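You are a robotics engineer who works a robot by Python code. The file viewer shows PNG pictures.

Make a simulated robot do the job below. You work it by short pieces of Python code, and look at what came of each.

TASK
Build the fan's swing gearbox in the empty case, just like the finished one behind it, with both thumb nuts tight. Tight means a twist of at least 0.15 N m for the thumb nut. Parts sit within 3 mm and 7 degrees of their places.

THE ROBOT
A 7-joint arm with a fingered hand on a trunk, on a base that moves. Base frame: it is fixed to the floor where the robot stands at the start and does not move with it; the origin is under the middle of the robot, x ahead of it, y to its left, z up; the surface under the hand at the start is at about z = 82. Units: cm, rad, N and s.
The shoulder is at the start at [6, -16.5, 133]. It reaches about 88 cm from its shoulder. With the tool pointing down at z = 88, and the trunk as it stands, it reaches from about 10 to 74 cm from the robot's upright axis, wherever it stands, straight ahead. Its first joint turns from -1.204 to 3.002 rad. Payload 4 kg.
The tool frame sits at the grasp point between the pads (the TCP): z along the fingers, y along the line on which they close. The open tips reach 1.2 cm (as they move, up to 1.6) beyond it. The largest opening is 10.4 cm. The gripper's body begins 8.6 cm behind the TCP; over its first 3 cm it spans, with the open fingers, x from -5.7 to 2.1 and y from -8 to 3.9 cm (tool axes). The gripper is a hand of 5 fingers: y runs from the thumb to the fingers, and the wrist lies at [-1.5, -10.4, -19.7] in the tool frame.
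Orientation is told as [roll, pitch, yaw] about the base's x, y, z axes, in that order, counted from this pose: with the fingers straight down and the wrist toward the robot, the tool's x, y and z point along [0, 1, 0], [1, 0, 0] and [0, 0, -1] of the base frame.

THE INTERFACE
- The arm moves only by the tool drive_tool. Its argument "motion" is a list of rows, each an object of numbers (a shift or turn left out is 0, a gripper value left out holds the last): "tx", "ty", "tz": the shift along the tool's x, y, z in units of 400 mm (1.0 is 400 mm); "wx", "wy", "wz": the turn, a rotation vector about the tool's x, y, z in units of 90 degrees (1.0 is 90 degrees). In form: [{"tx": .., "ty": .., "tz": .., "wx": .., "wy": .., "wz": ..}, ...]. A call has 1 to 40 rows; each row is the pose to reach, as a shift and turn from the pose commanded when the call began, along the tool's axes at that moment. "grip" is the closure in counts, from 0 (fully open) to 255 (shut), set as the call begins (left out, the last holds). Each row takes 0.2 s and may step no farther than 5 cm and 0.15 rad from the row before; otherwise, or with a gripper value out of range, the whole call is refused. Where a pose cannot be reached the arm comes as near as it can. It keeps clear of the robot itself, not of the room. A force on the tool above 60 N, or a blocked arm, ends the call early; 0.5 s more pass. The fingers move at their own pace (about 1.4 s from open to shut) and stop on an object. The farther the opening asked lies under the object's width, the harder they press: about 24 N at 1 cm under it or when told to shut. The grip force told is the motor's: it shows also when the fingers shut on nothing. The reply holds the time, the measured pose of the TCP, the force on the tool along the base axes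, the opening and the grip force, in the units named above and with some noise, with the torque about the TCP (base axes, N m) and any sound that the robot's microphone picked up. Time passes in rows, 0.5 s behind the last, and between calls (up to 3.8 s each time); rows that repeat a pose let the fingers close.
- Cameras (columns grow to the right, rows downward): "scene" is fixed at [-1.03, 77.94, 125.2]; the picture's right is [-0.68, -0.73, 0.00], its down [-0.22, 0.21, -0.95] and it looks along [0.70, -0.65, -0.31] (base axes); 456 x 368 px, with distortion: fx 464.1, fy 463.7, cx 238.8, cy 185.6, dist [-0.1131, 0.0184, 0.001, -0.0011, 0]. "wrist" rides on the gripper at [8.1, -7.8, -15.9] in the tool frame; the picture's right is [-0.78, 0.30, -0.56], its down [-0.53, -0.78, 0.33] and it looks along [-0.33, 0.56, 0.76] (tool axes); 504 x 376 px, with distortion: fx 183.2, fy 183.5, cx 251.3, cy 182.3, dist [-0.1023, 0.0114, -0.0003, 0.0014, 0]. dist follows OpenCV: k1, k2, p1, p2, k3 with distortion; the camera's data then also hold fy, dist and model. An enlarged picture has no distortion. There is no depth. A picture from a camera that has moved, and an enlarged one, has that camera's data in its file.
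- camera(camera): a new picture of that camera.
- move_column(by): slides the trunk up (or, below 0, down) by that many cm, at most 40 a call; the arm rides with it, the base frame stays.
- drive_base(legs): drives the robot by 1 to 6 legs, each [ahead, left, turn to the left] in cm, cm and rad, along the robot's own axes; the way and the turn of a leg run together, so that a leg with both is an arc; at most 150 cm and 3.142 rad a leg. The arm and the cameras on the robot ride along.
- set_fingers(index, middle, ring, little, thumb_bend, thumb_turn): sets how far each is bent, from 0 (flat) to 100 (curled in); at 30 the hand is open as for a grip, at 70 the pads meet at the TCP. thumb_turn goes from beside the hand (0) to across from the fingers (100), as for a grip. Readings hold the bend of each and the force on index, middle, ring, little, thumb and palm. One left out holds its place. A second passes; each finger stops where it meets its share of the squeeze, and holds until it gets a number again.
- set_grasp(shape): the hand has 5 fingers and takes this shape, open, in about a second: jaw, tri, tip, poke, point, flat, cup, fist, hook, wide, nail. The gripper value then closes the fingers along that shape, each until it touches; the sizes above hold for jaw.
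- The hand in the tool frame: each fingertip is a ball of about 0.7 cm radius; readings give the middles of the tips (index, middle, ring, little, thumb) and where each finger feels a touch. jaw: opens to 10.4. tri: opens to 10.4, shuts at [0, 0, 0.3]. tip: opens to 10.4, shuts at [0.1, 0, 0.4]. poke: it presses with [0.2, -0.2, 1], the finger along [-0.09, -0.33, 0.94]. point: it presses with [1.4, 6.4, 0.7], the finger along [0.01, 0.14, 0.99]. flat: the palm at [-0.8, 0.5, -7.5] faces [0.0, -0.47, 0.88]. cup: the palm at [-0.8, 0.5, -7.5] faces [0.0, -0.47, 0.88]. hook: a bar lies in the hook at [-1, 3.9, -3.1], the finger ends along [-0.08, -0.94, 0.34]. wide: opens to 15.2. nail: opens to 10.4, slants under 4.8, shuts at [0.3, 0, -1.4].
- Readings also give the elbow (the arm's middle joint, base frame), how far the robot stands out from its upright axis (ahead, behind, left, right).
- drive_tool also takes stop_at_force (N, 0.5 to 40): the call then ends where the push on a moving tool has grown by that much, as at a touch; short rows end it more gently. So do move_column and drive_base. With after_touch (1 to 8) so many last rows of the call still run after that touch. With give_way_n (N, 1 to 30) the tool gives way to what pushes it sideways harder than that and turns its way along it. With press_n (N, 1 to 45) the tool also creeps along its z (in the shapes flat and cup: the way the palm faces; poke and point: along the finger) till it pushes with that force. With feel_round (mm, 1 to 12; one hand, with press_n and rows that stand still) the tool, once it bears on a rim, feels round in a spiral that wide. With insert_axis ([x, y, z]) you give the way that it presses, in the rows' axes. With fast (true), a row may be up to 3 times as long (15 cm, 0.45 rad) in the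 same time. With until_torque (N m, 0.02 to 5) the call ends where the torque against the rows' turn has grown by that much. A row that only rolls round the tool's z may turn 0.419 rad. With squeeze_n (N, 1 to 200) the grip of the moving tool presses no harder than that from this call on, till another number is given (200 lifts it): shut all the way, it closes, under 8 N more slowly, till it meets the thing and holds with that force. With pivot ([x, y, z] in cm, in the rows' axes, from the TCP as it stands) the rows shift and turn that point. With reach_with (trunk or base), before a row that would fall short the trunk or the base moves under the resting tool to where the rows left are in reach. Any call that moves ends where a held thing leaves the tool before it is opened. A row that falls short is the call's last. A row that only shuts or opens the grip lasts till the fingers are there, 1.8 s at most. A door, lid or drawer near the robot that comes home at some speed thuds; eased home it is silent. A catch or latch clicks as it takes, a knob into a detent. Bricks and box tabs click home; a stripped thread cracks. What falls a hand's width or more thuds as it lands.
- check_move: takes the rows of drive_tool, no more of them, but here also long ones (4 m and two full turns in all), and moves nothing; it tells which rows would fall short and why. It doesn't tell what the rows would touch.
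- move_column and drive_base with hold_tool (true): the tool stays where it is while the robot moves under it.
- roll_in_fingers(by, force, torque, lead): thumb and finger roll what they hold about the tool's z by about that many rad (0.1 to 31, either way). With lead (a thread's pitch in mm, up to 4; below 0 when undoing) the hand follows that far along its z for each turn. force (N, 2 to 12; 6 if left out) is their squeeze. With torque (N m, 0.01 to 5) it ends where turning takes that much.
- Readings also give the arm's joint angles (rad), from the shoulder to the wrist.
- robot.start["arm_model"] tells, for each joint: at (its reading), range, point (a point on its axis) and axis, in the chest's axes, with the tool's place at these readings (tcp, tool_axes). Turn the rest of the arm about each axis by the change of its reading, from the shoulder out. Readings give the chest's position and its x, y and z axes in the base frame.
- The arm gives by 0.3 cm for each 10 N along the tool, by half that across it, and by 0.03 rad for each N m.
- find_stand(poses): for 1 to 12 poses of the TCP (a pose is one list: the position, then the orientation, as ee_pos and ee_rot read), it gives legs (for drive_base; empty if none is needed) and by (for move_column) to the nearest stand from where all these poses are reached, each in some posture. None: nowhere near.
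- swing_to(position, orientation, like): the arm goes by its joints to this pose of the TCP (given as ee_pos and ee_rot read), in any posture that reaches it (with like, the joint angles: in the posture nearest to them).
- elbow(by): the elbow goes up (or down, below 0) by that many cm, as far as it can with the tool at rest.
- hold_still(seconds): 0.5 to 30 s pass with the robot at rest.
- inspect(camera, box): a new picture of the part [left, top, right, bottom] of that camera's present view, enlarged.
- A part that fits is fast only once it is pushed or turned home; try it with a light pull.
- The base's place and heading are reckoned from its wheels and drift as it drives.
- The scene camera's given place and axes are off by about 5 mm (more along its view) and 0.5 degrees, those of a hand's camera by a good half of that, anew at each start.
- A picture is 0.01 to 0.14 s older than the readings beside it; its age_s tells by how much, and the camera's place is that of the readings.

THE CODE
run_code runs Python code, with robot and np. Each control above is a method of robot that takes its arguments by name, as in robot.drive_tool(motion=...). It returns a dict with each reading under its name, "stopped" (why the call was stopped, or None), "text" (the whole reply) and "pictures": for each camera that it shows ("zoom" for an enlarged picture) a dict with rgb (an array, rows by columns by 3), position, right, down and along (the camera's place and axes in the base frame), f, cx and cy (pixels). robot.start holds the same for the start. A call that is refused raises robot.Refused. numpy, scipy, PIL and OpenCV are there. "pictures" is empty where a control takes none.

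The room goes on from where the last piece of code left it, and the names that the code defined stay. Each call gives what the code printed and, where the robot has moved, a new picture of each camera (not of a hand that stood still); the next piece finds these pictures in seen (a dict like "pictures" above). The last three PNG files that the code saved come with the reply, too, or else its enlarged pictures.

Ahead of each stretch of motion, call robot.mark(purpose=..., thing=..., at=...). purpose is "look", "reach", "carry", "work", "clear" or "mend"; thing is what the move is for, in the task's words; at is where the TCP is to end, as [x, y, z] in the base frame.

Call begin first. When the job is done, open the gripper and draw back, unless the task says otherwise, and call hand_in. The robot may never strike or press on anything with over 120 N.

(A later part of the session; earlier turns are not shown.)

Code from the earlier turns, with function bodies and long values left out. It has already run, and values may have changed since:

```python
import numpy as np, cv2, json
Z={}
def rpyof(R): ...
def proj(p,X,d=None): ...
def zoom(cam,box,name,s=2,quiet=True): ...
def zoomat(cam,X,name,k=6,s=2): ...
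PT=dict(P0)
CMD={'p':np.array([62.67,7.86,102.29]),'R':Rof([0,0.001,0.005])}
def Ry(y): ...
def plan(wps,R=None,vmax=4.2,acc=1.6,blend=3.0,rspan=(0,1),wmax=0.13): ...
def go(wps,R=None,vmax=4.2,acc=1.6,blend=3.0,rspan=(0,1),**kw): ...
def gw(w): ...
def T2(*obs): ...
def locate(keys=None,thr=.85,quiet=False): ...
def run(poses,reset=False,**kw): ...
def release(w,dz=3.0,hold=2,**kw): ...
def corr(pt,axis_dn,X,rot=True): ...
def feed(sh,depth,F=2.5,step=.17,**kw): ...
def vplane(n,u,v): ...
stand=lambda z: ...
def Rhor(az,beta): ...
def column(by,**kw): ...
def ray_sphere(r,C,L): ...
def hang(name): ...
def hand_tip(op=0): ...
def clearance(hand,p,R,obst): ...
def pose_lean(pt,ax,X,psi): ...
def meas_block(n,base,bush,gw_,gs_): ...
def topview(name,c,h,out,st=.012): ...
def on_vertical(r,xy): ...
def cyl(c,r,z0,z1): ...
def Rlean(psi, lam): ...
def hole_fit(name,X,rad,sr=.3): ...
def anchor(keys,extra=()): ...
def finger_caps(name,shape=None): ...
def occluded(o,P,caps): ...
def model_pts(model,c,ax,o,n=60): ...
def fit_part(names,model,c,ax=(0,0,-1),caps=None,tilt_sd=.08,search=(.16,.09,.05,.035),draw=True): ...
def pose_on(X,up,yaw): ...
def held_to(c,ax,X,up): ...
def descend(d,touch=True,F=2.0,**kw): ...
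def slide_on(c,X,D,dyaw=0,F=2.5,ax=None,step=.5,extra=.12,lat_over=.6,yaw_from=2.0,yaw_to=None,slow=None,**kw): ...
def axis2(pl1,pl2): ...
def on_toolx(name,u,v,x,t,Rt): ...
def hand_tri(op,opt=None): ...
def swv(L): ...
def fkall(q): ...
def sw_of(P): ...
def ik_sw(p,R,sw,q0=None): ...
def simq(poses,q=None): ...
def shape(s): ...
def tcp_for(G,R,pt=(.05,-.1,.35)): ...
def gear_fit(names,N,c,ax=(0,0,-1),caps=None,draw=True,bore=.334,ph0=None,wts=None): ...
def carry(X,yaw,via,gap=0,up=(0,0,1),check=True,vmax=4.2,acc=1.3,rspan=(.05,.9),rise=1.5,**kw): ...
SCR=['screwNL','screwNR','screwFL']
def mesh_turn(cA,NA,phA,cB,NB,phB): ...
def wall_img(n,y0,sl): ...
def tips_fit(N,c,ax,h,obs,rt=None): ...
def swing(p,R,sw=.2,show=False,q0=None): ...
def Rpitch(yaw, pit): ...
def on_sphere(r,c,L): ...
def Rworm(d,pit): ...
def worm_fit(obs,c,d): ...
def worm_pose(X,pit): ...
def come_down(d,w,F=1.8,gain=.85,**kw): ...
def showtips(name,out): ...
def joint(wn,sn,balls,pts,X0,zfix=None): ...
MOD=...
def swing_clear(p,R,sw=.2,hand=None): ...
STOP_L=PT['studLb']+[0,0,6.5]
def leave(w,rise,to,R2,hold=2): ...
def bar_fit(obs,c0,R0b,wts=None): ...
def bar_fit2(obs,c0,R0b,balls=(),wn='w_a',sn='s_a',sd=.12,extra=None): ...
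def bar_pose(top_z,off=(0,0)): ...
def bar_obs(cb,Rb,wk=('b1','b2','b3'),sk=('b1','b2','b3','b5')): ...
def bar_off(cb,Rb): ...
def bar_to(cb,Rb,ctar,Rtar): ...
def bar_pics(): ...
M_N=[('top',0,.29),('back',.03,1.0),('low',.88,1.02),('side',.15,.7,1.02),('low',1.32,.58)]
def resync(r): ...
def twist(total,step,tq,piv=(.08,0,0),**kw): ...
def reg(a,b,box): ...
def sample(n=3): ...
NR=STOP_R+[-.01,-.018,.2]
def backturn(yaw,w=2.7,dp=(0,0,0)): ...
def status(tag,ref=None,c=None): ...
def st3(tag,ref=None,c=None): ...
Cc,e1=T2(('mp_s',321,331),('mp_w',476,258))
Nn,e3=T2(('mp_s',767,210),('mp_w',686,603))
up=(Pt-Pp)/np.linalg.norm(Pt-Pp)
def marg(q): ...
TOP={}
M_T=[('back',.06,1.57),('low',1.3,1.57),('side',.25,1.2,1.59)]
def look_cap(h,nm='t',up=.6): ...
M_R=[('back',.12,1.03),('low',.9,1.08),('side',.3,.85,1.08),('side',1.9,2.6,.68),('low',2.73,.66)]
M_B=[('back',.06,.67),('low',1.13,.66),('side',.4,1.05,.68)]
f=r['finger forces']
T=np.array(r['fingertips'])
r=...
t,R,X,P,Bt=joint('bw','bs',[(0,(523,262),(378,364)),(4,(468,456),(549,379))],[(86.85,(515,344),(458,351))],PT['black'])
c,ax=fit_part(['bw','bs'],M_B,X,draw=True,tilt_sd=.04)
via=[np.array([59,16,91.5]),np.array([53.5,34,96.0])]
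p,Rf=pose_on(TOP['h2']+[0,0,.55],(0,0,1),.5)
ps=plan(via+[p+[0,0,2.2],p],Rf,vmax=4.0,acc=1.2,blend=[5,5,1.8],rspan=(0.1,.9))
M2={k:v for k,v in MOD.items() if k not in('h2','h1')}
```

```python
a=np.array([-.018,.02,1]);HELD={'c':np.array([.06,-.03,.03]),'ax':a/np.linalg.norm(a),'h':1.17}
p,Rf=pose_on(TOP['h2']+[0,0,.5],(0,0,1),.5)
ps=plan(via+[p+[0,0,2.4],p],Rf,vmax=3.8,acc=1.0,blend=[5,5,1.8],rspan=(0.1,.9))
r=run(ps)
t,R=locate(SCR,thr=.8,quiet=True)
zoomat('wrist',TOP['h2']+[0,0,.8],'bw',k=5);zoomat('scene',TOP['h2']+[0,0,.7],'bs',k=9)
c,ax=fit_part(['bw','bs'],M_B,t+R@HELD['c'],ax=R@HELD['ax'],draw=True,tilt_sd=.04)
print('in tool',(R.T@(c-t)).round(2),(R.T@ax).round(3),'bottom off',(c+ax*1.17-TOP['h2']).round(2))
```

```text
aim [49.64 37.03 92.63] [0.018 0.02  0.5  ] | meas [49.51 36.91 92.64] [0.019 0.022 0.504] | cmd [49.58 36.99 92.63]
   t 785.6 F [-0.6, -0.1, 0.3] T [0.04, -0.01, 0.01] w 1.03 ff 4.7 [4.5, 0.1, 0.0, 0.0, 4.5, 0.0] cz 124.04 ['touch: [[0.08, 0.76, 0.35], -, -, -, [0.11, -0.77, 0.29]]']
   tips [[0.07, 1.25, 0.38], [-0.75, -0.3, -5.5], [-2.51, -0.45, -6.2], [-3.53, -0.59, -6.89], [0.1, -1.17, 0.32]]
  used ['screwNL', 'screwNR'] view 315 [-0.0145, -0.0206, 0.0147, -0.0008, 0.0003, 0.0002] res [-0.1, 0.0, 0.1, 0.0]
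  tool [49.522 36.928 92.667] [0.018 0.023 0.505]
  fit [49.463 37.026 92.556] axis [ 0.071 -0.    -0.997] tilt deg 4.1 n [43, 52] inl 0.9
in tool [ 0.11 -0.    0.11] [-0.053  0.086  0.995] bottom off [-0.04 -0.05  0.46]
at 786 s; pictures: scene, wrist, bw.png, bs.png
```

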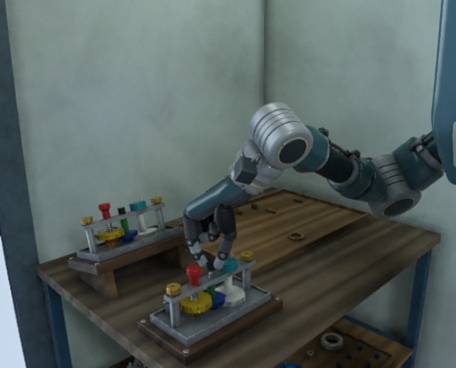

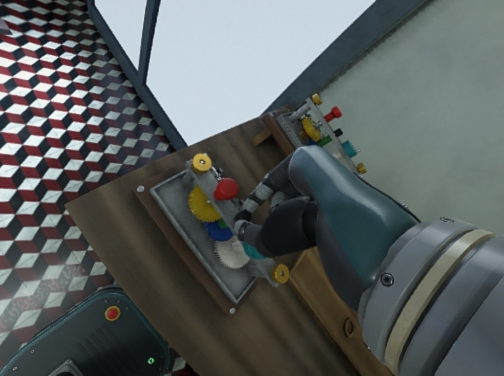

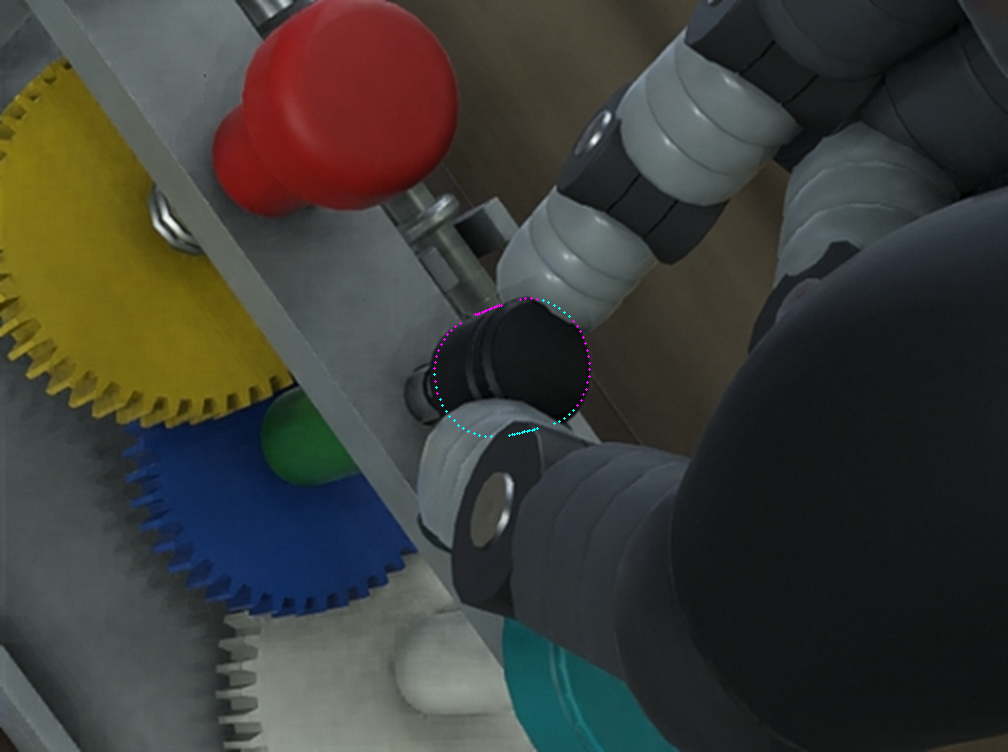

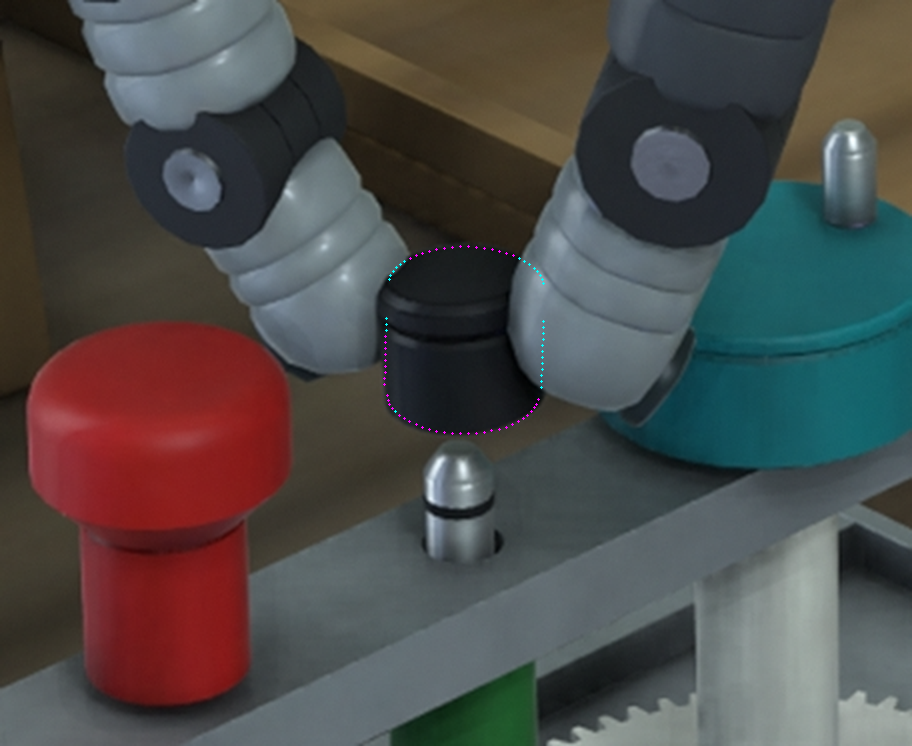

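```python
robot.mark(purpose='work',thing='black cap',at=[49.58,37.0,91.3])
p0,Rc=CMD['p'].copy(),CMD['R'];lat=np.array([.04,.035,0])
zs=[.12,.28,.44,.58,.72,.88,1.03,1.16,1.26,1.34,1.41,1.47,1.53,1.59,1.65]
r=run([(p0+lat*min(1,z/.3)-[0,0,z],Rc) for z in zs],stop_at_force=3.2)
zoomat('wrist',TOP['h2']+[0,0,0],'bw',k=5);zoomat('scene',TOP['h2']+[0,0,0],'bs',k=9)
```

```text
aim [49.62 37.02 90.98] [0.018 0.02  0.502] | meas [49.65 37.03 91.23] [0.019 0.022 0.505] | cmd [49.62 37.02 91.18]
   t 789.0 F [1.2, -0.6, 1.8] T [-0.02, 0.04, 0.0] w 1.04 ff 4.8 [4.9, 0.0, 0.0, 0.1, 4.9, 0.0] cz 124.03 ['touch: [[-0.02, 0.73, 0.27], -, -, -, [0.03, -0.65, 0.28]]', 'heard: snap', "stopped in row 14: the force on the tool changed by as much as was asked; the commanded pose now lies on the row's line, as far along as the tool got"]
   tips [[0.07, 1.25, 0.38], [-0.75, -0.3, -5.5], [-2.51, -0.45, -6.2], [-3.53, -0.59, -6.89], [0.01, -1.22, 0.25]]
at 789 s; pictures: scene, wrist, bw.png, bs.png
```

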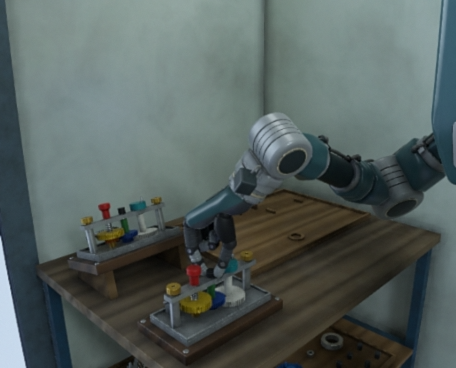

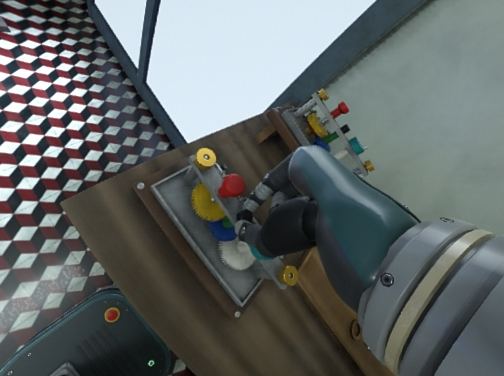

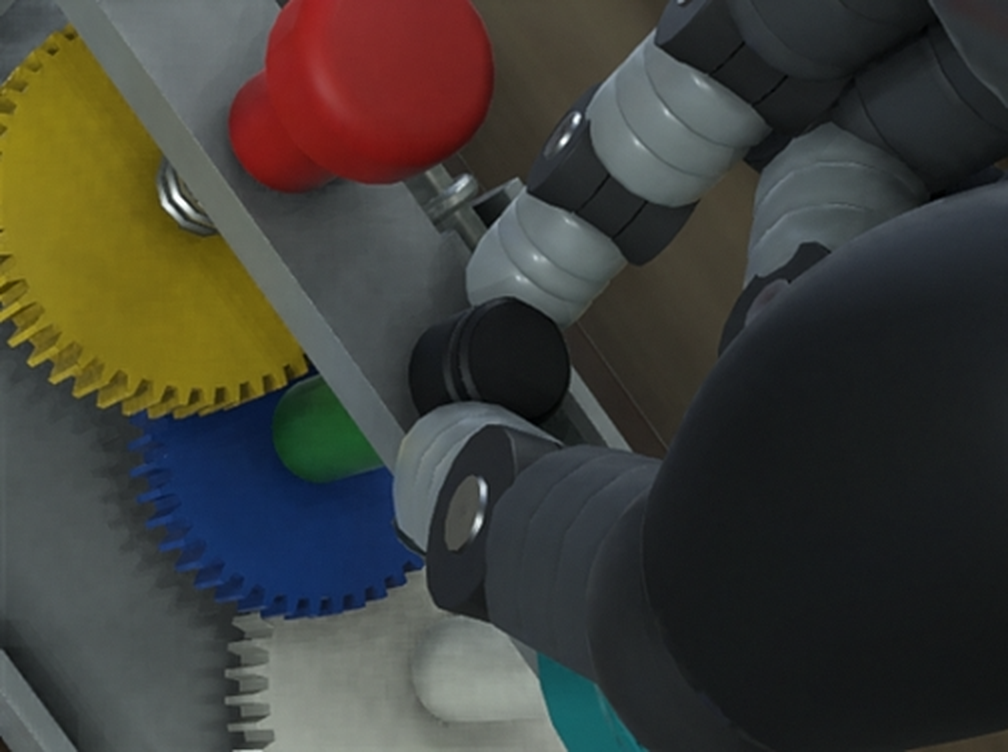

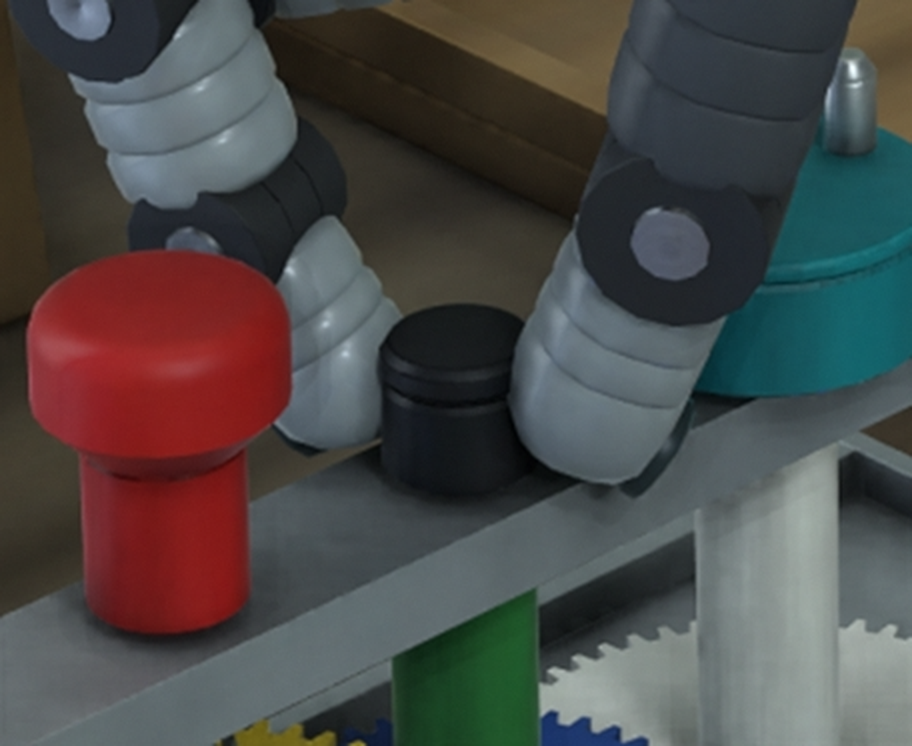

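```python
robot.mark(purpose='clear',thing='black cap',at=[47,27,101])
p0,Rc=CMD['p'].copy(),CMD['R']
r=run([(p0,Rc)]*2+[(p0+[0,0,z],Rc) for z in (.3,1.1,2.4,3.8,4.8)],grip=gw(2.2),squeeze_n=20)
r=go([np.array([49.3,35.5,99.5]),np.array([47,27,101])],Ry(.5),grip=0,vmax=3.6,acc=1.2,blend=2.5)
zoomat('scene',np.array([49.6,36.7,88]),'fs',k=3.4)
zoom('scene',[70,185,178,272],'mod_s',2)
locate(SCR,thr=.8,quiet=True)
zoomat('wrist',np.array([49.6,36.7,88]),'fw',k=3.6)
```

```text
aim [49.62 37.02 95.98] [0.018 0.02  0.502] | meas [49.56 36.99 95.98] [0.018 0.021 0.504] | cmd [49.6  37.01 95.98]
   t 791.6 F [-0.3, 0.8, 1.1] T [0.0, 0.03, -0.01] w 2.22 ff 0.0 [0.0, 0.0, 0.0, 0.0, 0.0, 0.1] cz 124.05 []
   tips [[-0.01, 1.83, 0.44], [-0.82, -0.38, -4.74], [-2.49, -0.65, -5.54], [-3.56, -0.76, -6.25], [0.0, -1.96, 0.32]]
aim [ 47.  27. 101.] [0.  0.  0.5] | meas [ 46.94  27.01 100.97] [-0.004  0.001  0.503] | cmd [ 46.98  27.   100.99]
   t 794.0 F [0.2, 0.1, 0.0] T [-0.01, -0.01, -0.02] w 9.89 ff 0.1 [0.0, 0.0, 0.1, 0.1, 0.0, 0.0] cz 124.25 []
   tips [[0.01, 5.85, 0.23], [-0.82, -0.38, -4.74], [-2.49, -0.65, -5.54], [-3.56, -0.76, -6.25], [0.02, -5.9, 0.22]]
  used ['screwNL', 'screwNR'] view 318 [0.0053, -0.0135, 0.0031, -0.0007, -0.0002, 0.0006] res [-0.1, 0.1, 0.1, -0.0]
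  tool [ 46.933  27.039 101.007] [-0.005  0.002  0.503]
at 794 s; pictures: scene, wrist, fs.png, mod_s.png, fw.png
```

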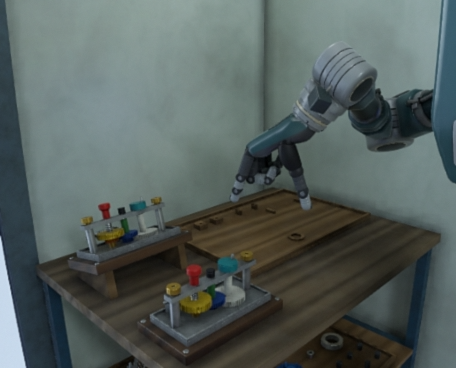

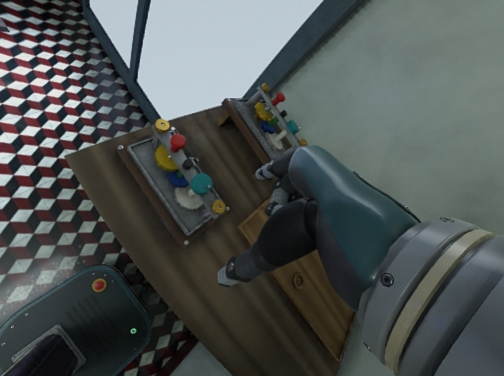

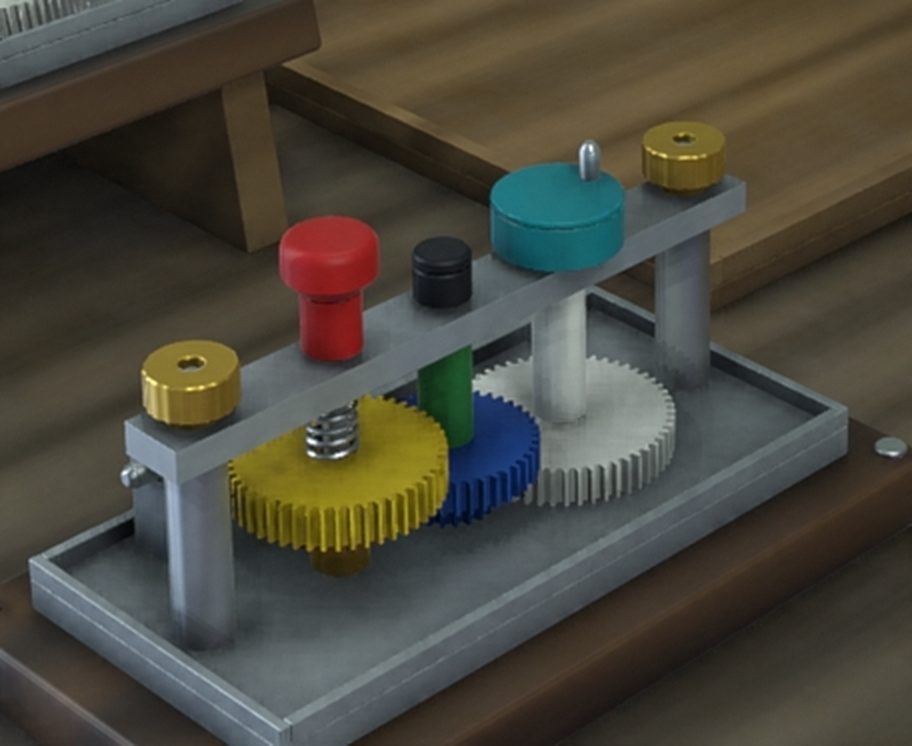

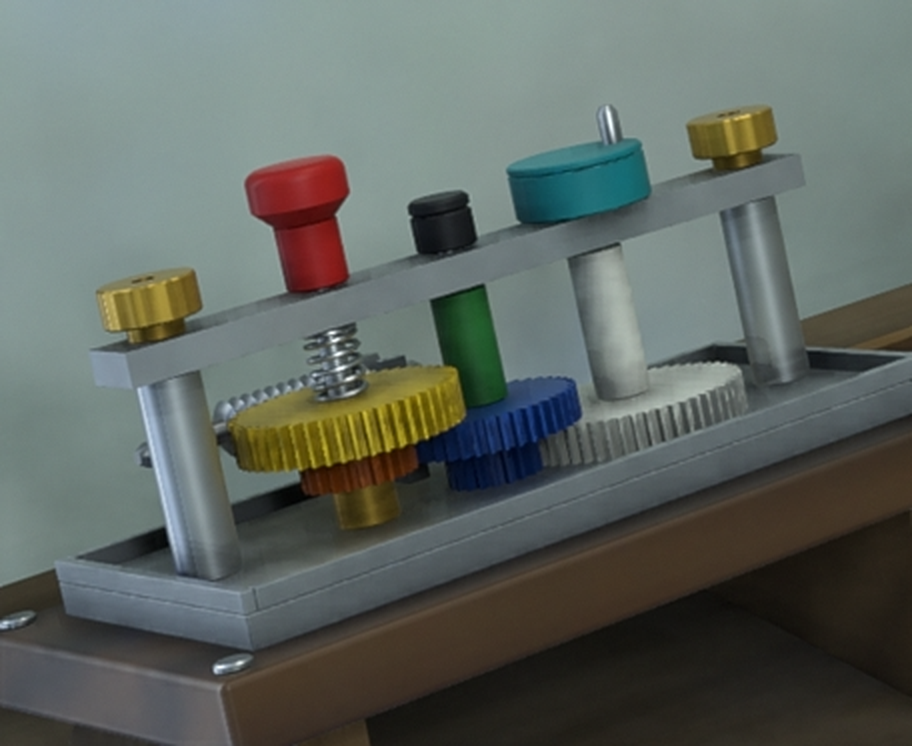

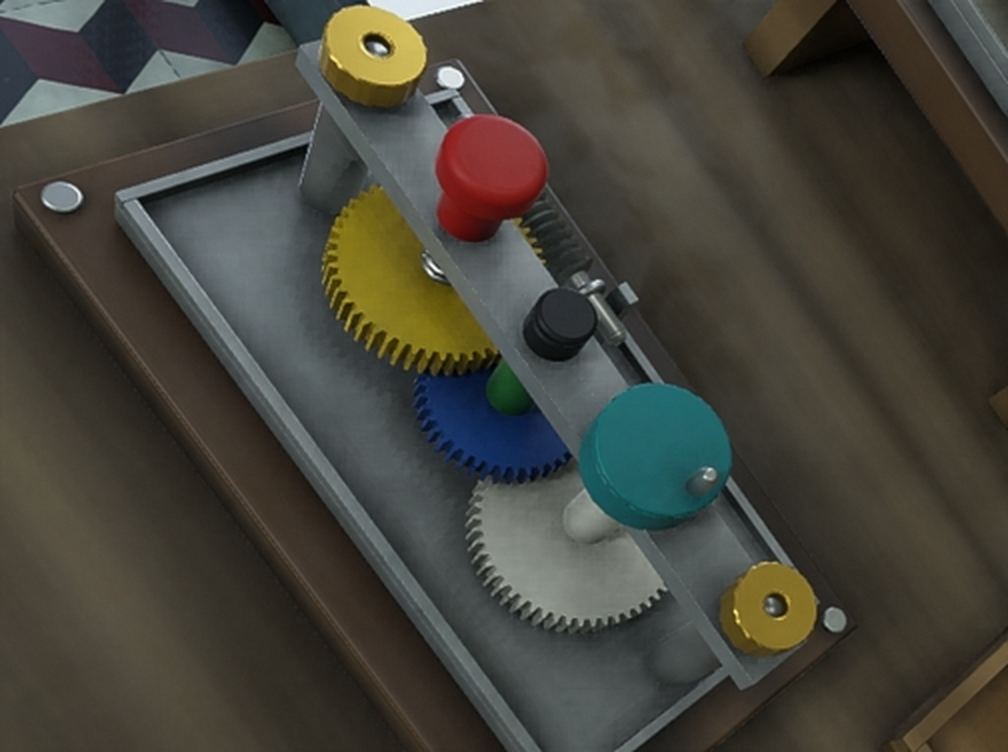

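```python
res={}
for nm,M,c0 in [('red',M_R,TOP['h1']+[0,0,1.92]),('black',M_B,TOP['h2']+[0,0,.3]),('nutR',M_N,NR),('nutL',M_N,STOP_L+[0,0,.2]),('teal',M_T,TOP['h3']+[0,0,.48])]:
    zoomat('wrist',c0-[0,0,.6],'cw',k=8,s=0);zoomat('scene',c0-[0,0,.6],'cs',k=9,s=0)
    print(nm,end='');res[nm]=fit_part(['cw','cs'],M,c0,caps=[],draw=(nm=='teal'),tilt_sd=.04)
for nm,h in [('red','h1'),('black','h2'),('teal','h3')]: print(nm,(res[nm][0]-PT[h]).round(2),'over nut top',round(res[nm][0][2]-(res['nutR'][0][2]+res['nutL'][0][2])/2,2))
```

```text
red  fit [49.434 40.385 92.878] axis [-0.01  -0.005 -1.   ] tilt deg 0.6 n [126, 135] inl 0.9
black  fit [49.559 37.097 91.29 ] axis [ 0.008 -0.051 -0.999] tilt deg 3.0 n [80, 80] inl 0.88
nutR  fit [50.013 28.968 91.288] axis [ 0.021 -0.006 -1.   ] tilt deg 1.2 n [157, 170] inl 0.95
nutL  fit [49.25  44.274 91.278] axis [ 0.015 -0.005 -1.   ] tilt deg 0.9 n [145, 171] inl 0.95
teal  fit [49.766 33.352 91.437] axis [ 0.01  -0.002 -1.   ] tilt deg 0.6 n [80, 82] inl 0.98
red [-0.02  0.    8.29] over nut top 1.6
black [-0.06  0.02  6.71] over nut top 0.01
teal [-0.04 -0.02  6.85] over nut top 0.15
at 794 s; pictures: cw.png, cs.png
```

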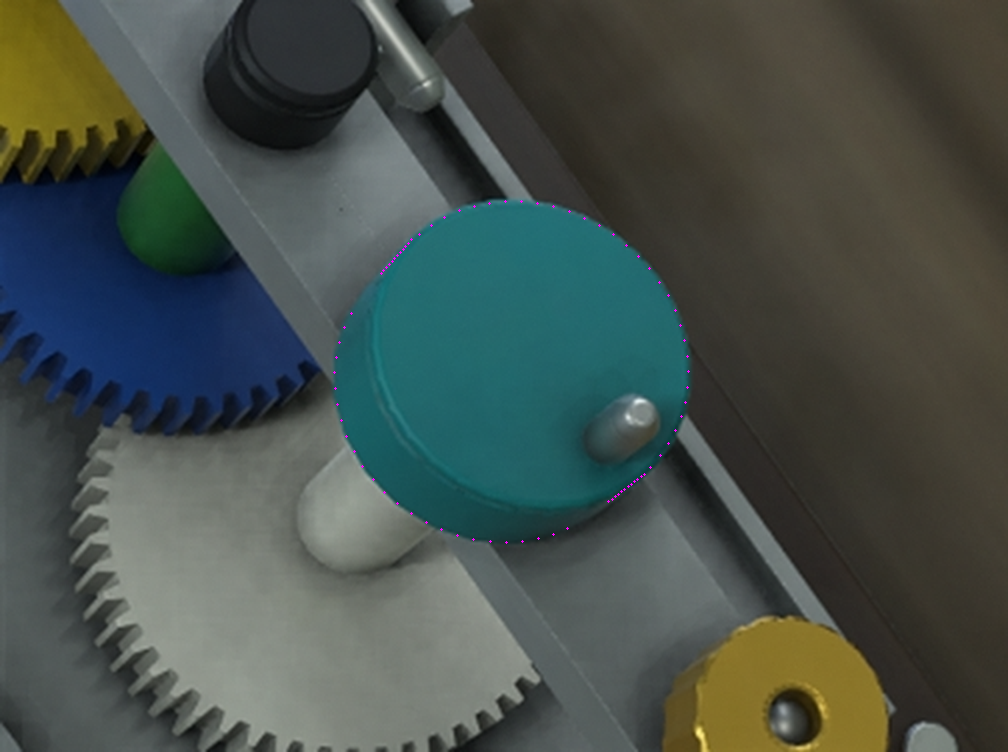

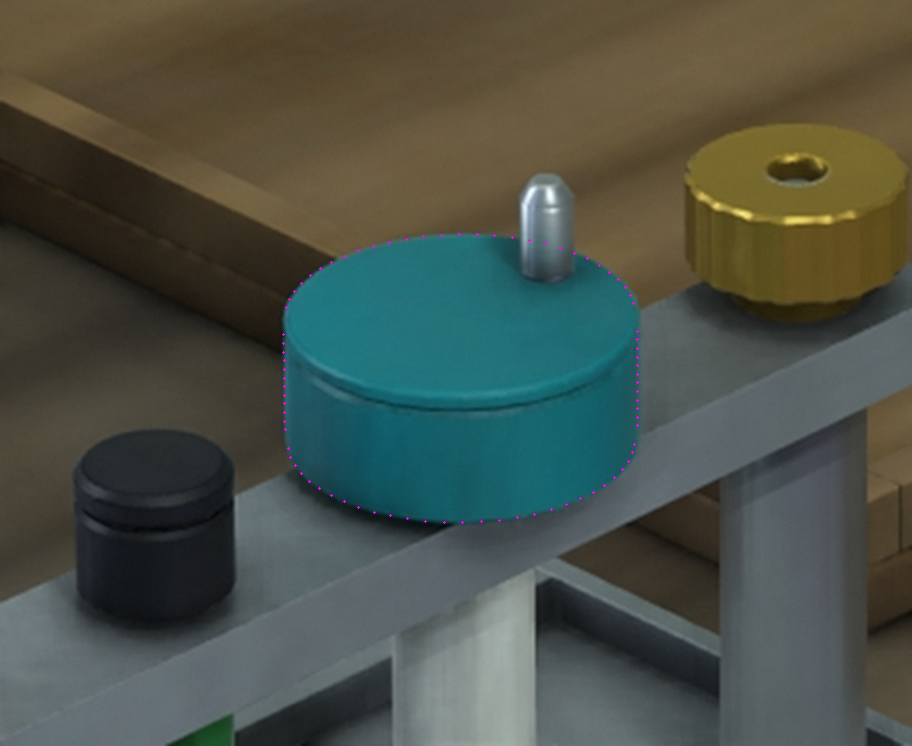

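```python
c=res['teal'][0]
Pt2,e=T2(('cw',640,411),('cs',546,179));Pb2,e2=T2(('cw',610,439),('cs',548,270))
for Q in (Pt2,Pb2): v=Q-c;print(v.round(3),np.degrees(np.arctan2(v[1],v[0])).round(1))
b=res['nutR'][0]-res['nutL'][0];print('bridge dir',np.degrees(np.arctan2(b[1],b[0])).round(1))
mres={}
for nm,M,c0 in [('nutR',M_N,Nn),('black',M_B,np.array([74.9,38.33,95.05])),('red',M_R,np.array([75.1,41.65,96.6])),('nutL',M_N,np.array([74.65,45.55,95.1])),('teal',M_T,Cc)]:
    zoomat('wrist',c0-up*.6,'mw',k=10,s=0);zoomat('scene',c0-up*.6,'ms',k=10,s=0)
    print(nm,end='');mres[nm]=fit_part(['mw','ms'],M,c0,ax=-up,caps=[],draw=(nm=='teal'),tilt_sd=.04,search=(.3,.16,.09,.05,.035))
n0=(mres['nutR'][0]+mres['nutL'][0])/2;u=-np.mean([v[1] for v in mres.values()],0);u/=np.linalg.norm(u)
for nm in ('red','black','teal'): print(nm,'over nut top',round((mres[nm][0]-n0)@u,2))
```

```text
[ 0.061 -1.08   0.901] -86.8
[ 0.109 -1.112 -0.022] -84.4
bridge dir -87.1
nutR  fit [75.311 30.2   95.018] axis [-0.222 -0.012 -0.975] tilt deg 12.8 n [168, 170] inl 0.94
black  fit [74.673 38.33  95.009] axis [ 0.027 -0.027 -0.999] tilt deg 2.2 n [82, 81] inl 0.88
red  fit [75.096 41.629 96.575] axis [-0.223 -0.012 -0.975] tilt deg 12.9 n [135, 132] inl 0.88
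nutL  fit [74.49  45.515 95.048] axis [-0.228 -0.006 -0.974] tilt deg 13.2 n [169, 169] inl 0.92
teal  fit [75.091 34.609 95.158] axis [-0.229 -0.012 -0.973] tilt deg 13.3 n [82, 82] inl 0.98
red over nut top 1.6
black over nut top -0.06
teal over nut top 0.11
at 794 s; pictures: mw.png, ms.png
```

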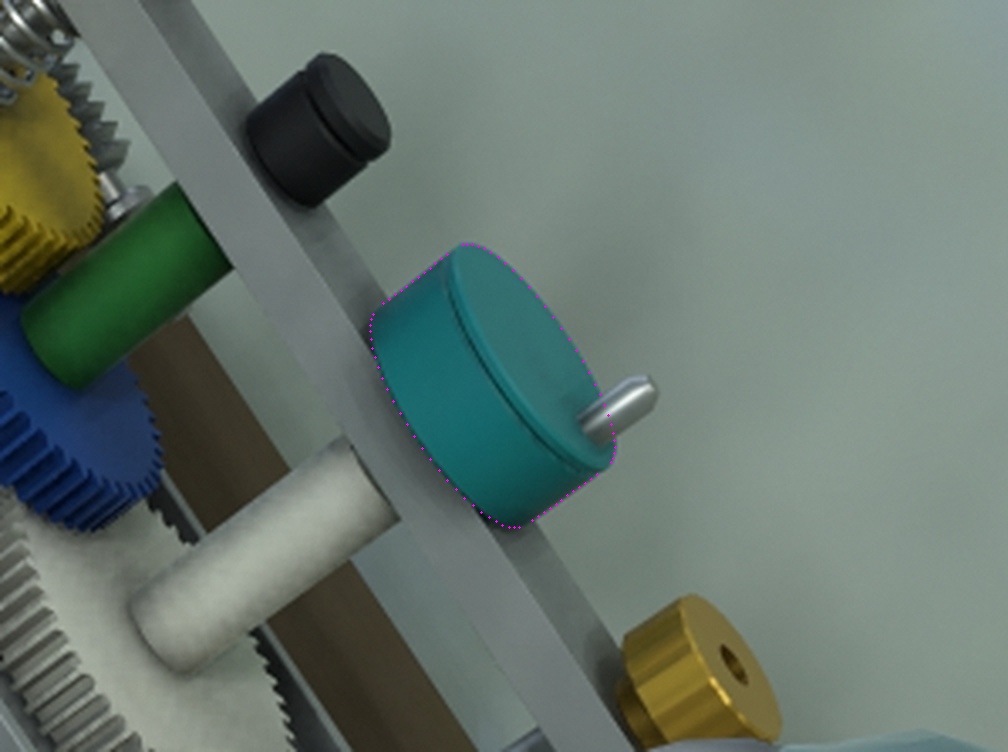

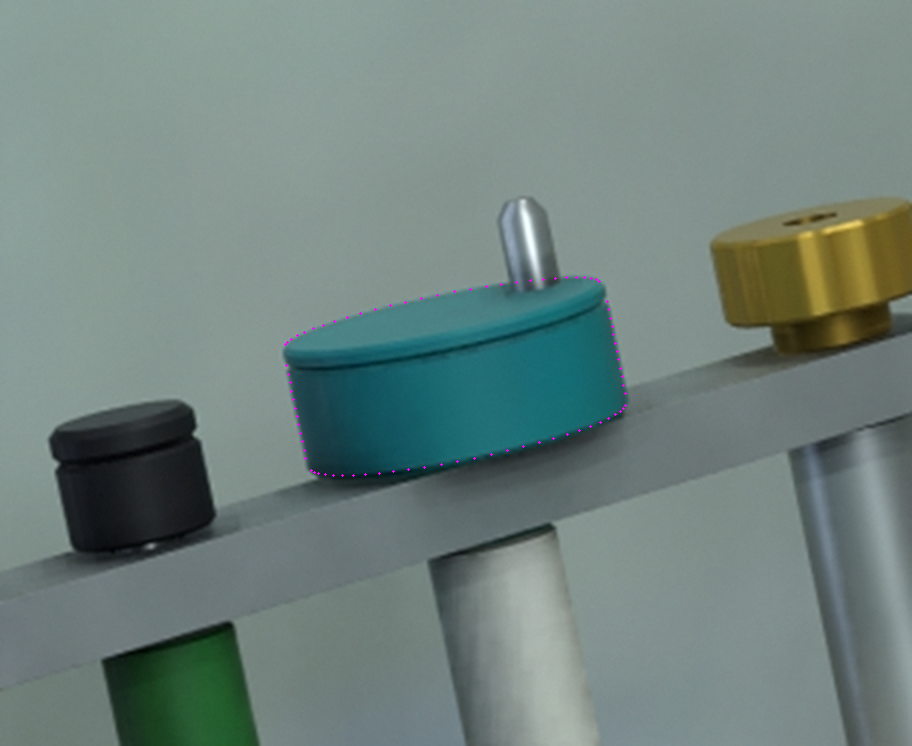

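```python
zoom('scene',[180,165,375,290],'tray_f',2)
zoomat('wrist',np.array([74.5,40,92]),'mod_f',k=5.5)
zoomat('scene',np.array([50.5,41.5,86.8]),'stack_f',k=6)
```

```text
at 794 s; pictures: tray_f.png, mod_f.png, stack_f.png
```

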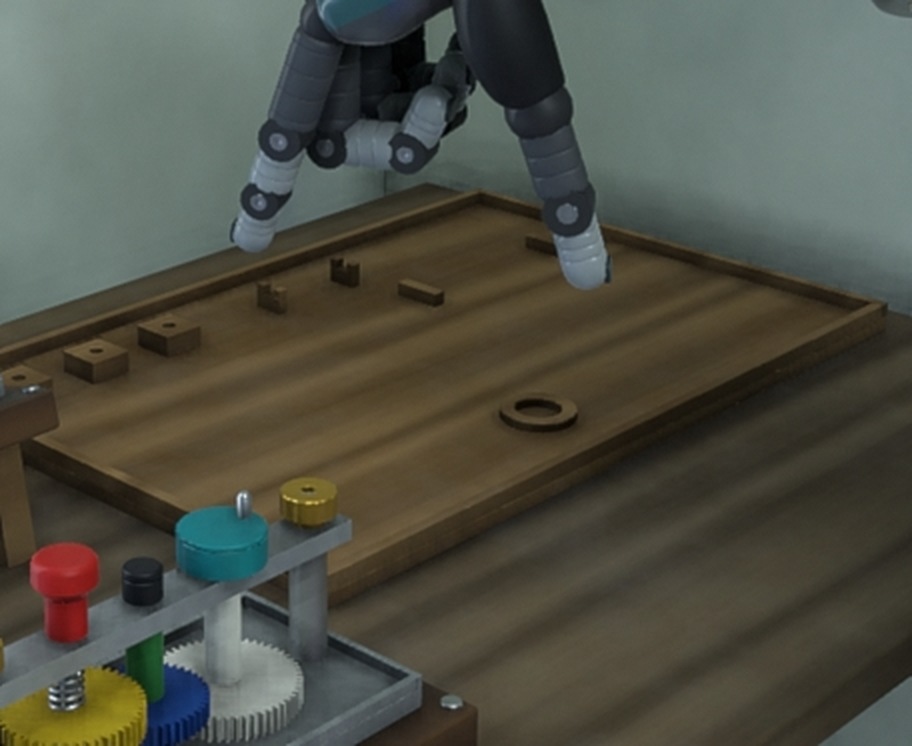

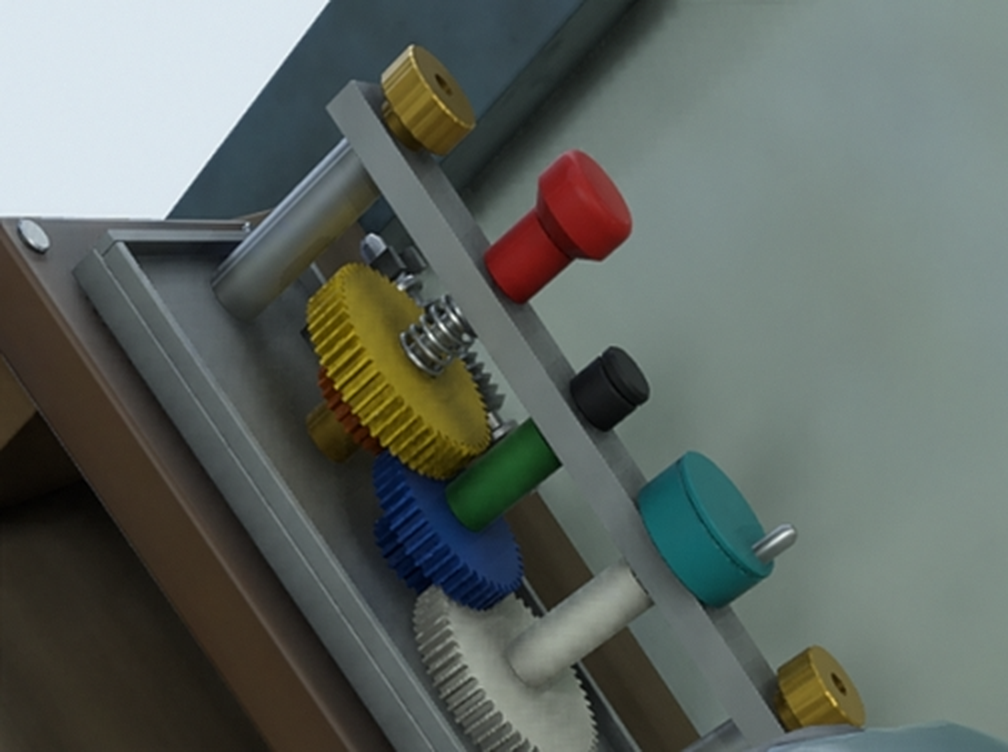

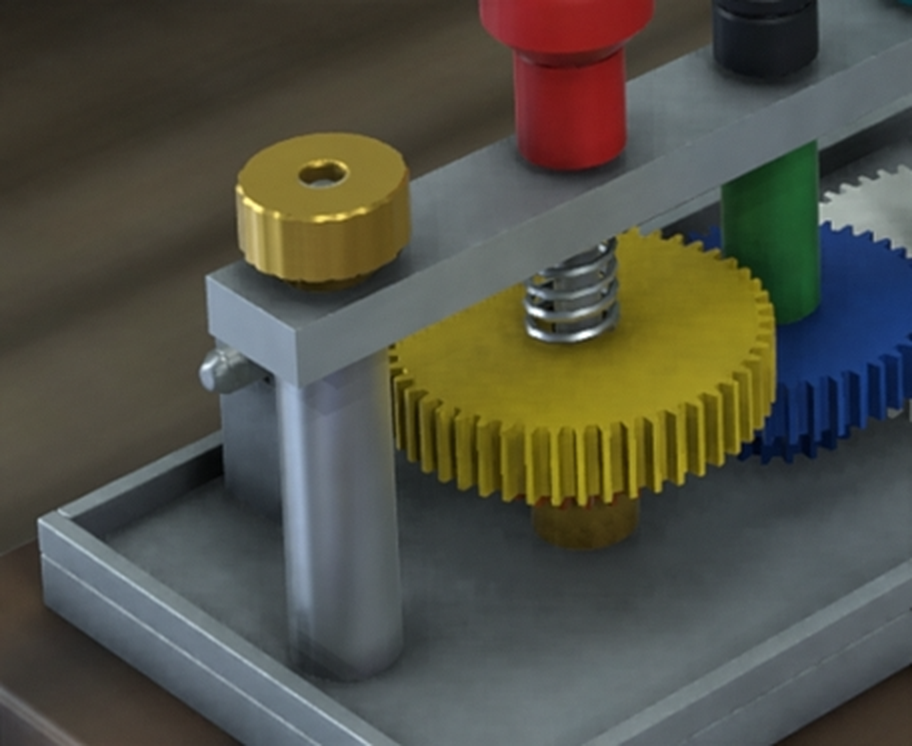

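```python
def frame(nl,nr,u):
    y=(nl-nr)/np.linalg.norm(nl-nr);u=u-y*(u@y);u/=np.linalg.norm(u);return (nl+nr)/2,np.c_[np.cross(y,u),y,u]
um=-np.mean([mres[k][1] for k in ('nutR','red','nutL','teal')],0)
om,Fm=frame(mres['nutL'][0],mres['nutR'][0],um);ob,Fb=frame(res['nutL'][0],res['nutR'][0],np.array([0,0,1.]))
Wm,e=T2(('mod_s',140,456),('mod_f',370,239));w=Fm.T@(Wm-om);print('model worm tip',w.round(2),e)
print('its place in my build, in the scene zoom',(2*proj(Z['stack_f'],ob+Fb@w)).round(0),'seen at about (208,375); 1 mm is about 8 px')
Sm,e=T2(('mod_s',340,393),('mod_f',420,353));s_=Fm.T@(Sm-om);print('model spring foot',s_.round(2),e,(2*proj(Z['stack_f'],ob+Fb@s_)).round(0),'seen at about (572,321)')
```

```text
model worm tip [ 3.11  7.26 -4.33] [0.029 0.029]
its place in my build, in the scene zoom [214. 375.] seen at about (208,375); 1 mm is about 8 px
model spring foot [ 0.02  3.78 -3.7 ] [0.019 0.019] [575. 318.] seen at about (572,321)
at 794 s; pictures: none, as the robot has not moved
```

Request:
hand_in()

```text
Handed in.
```

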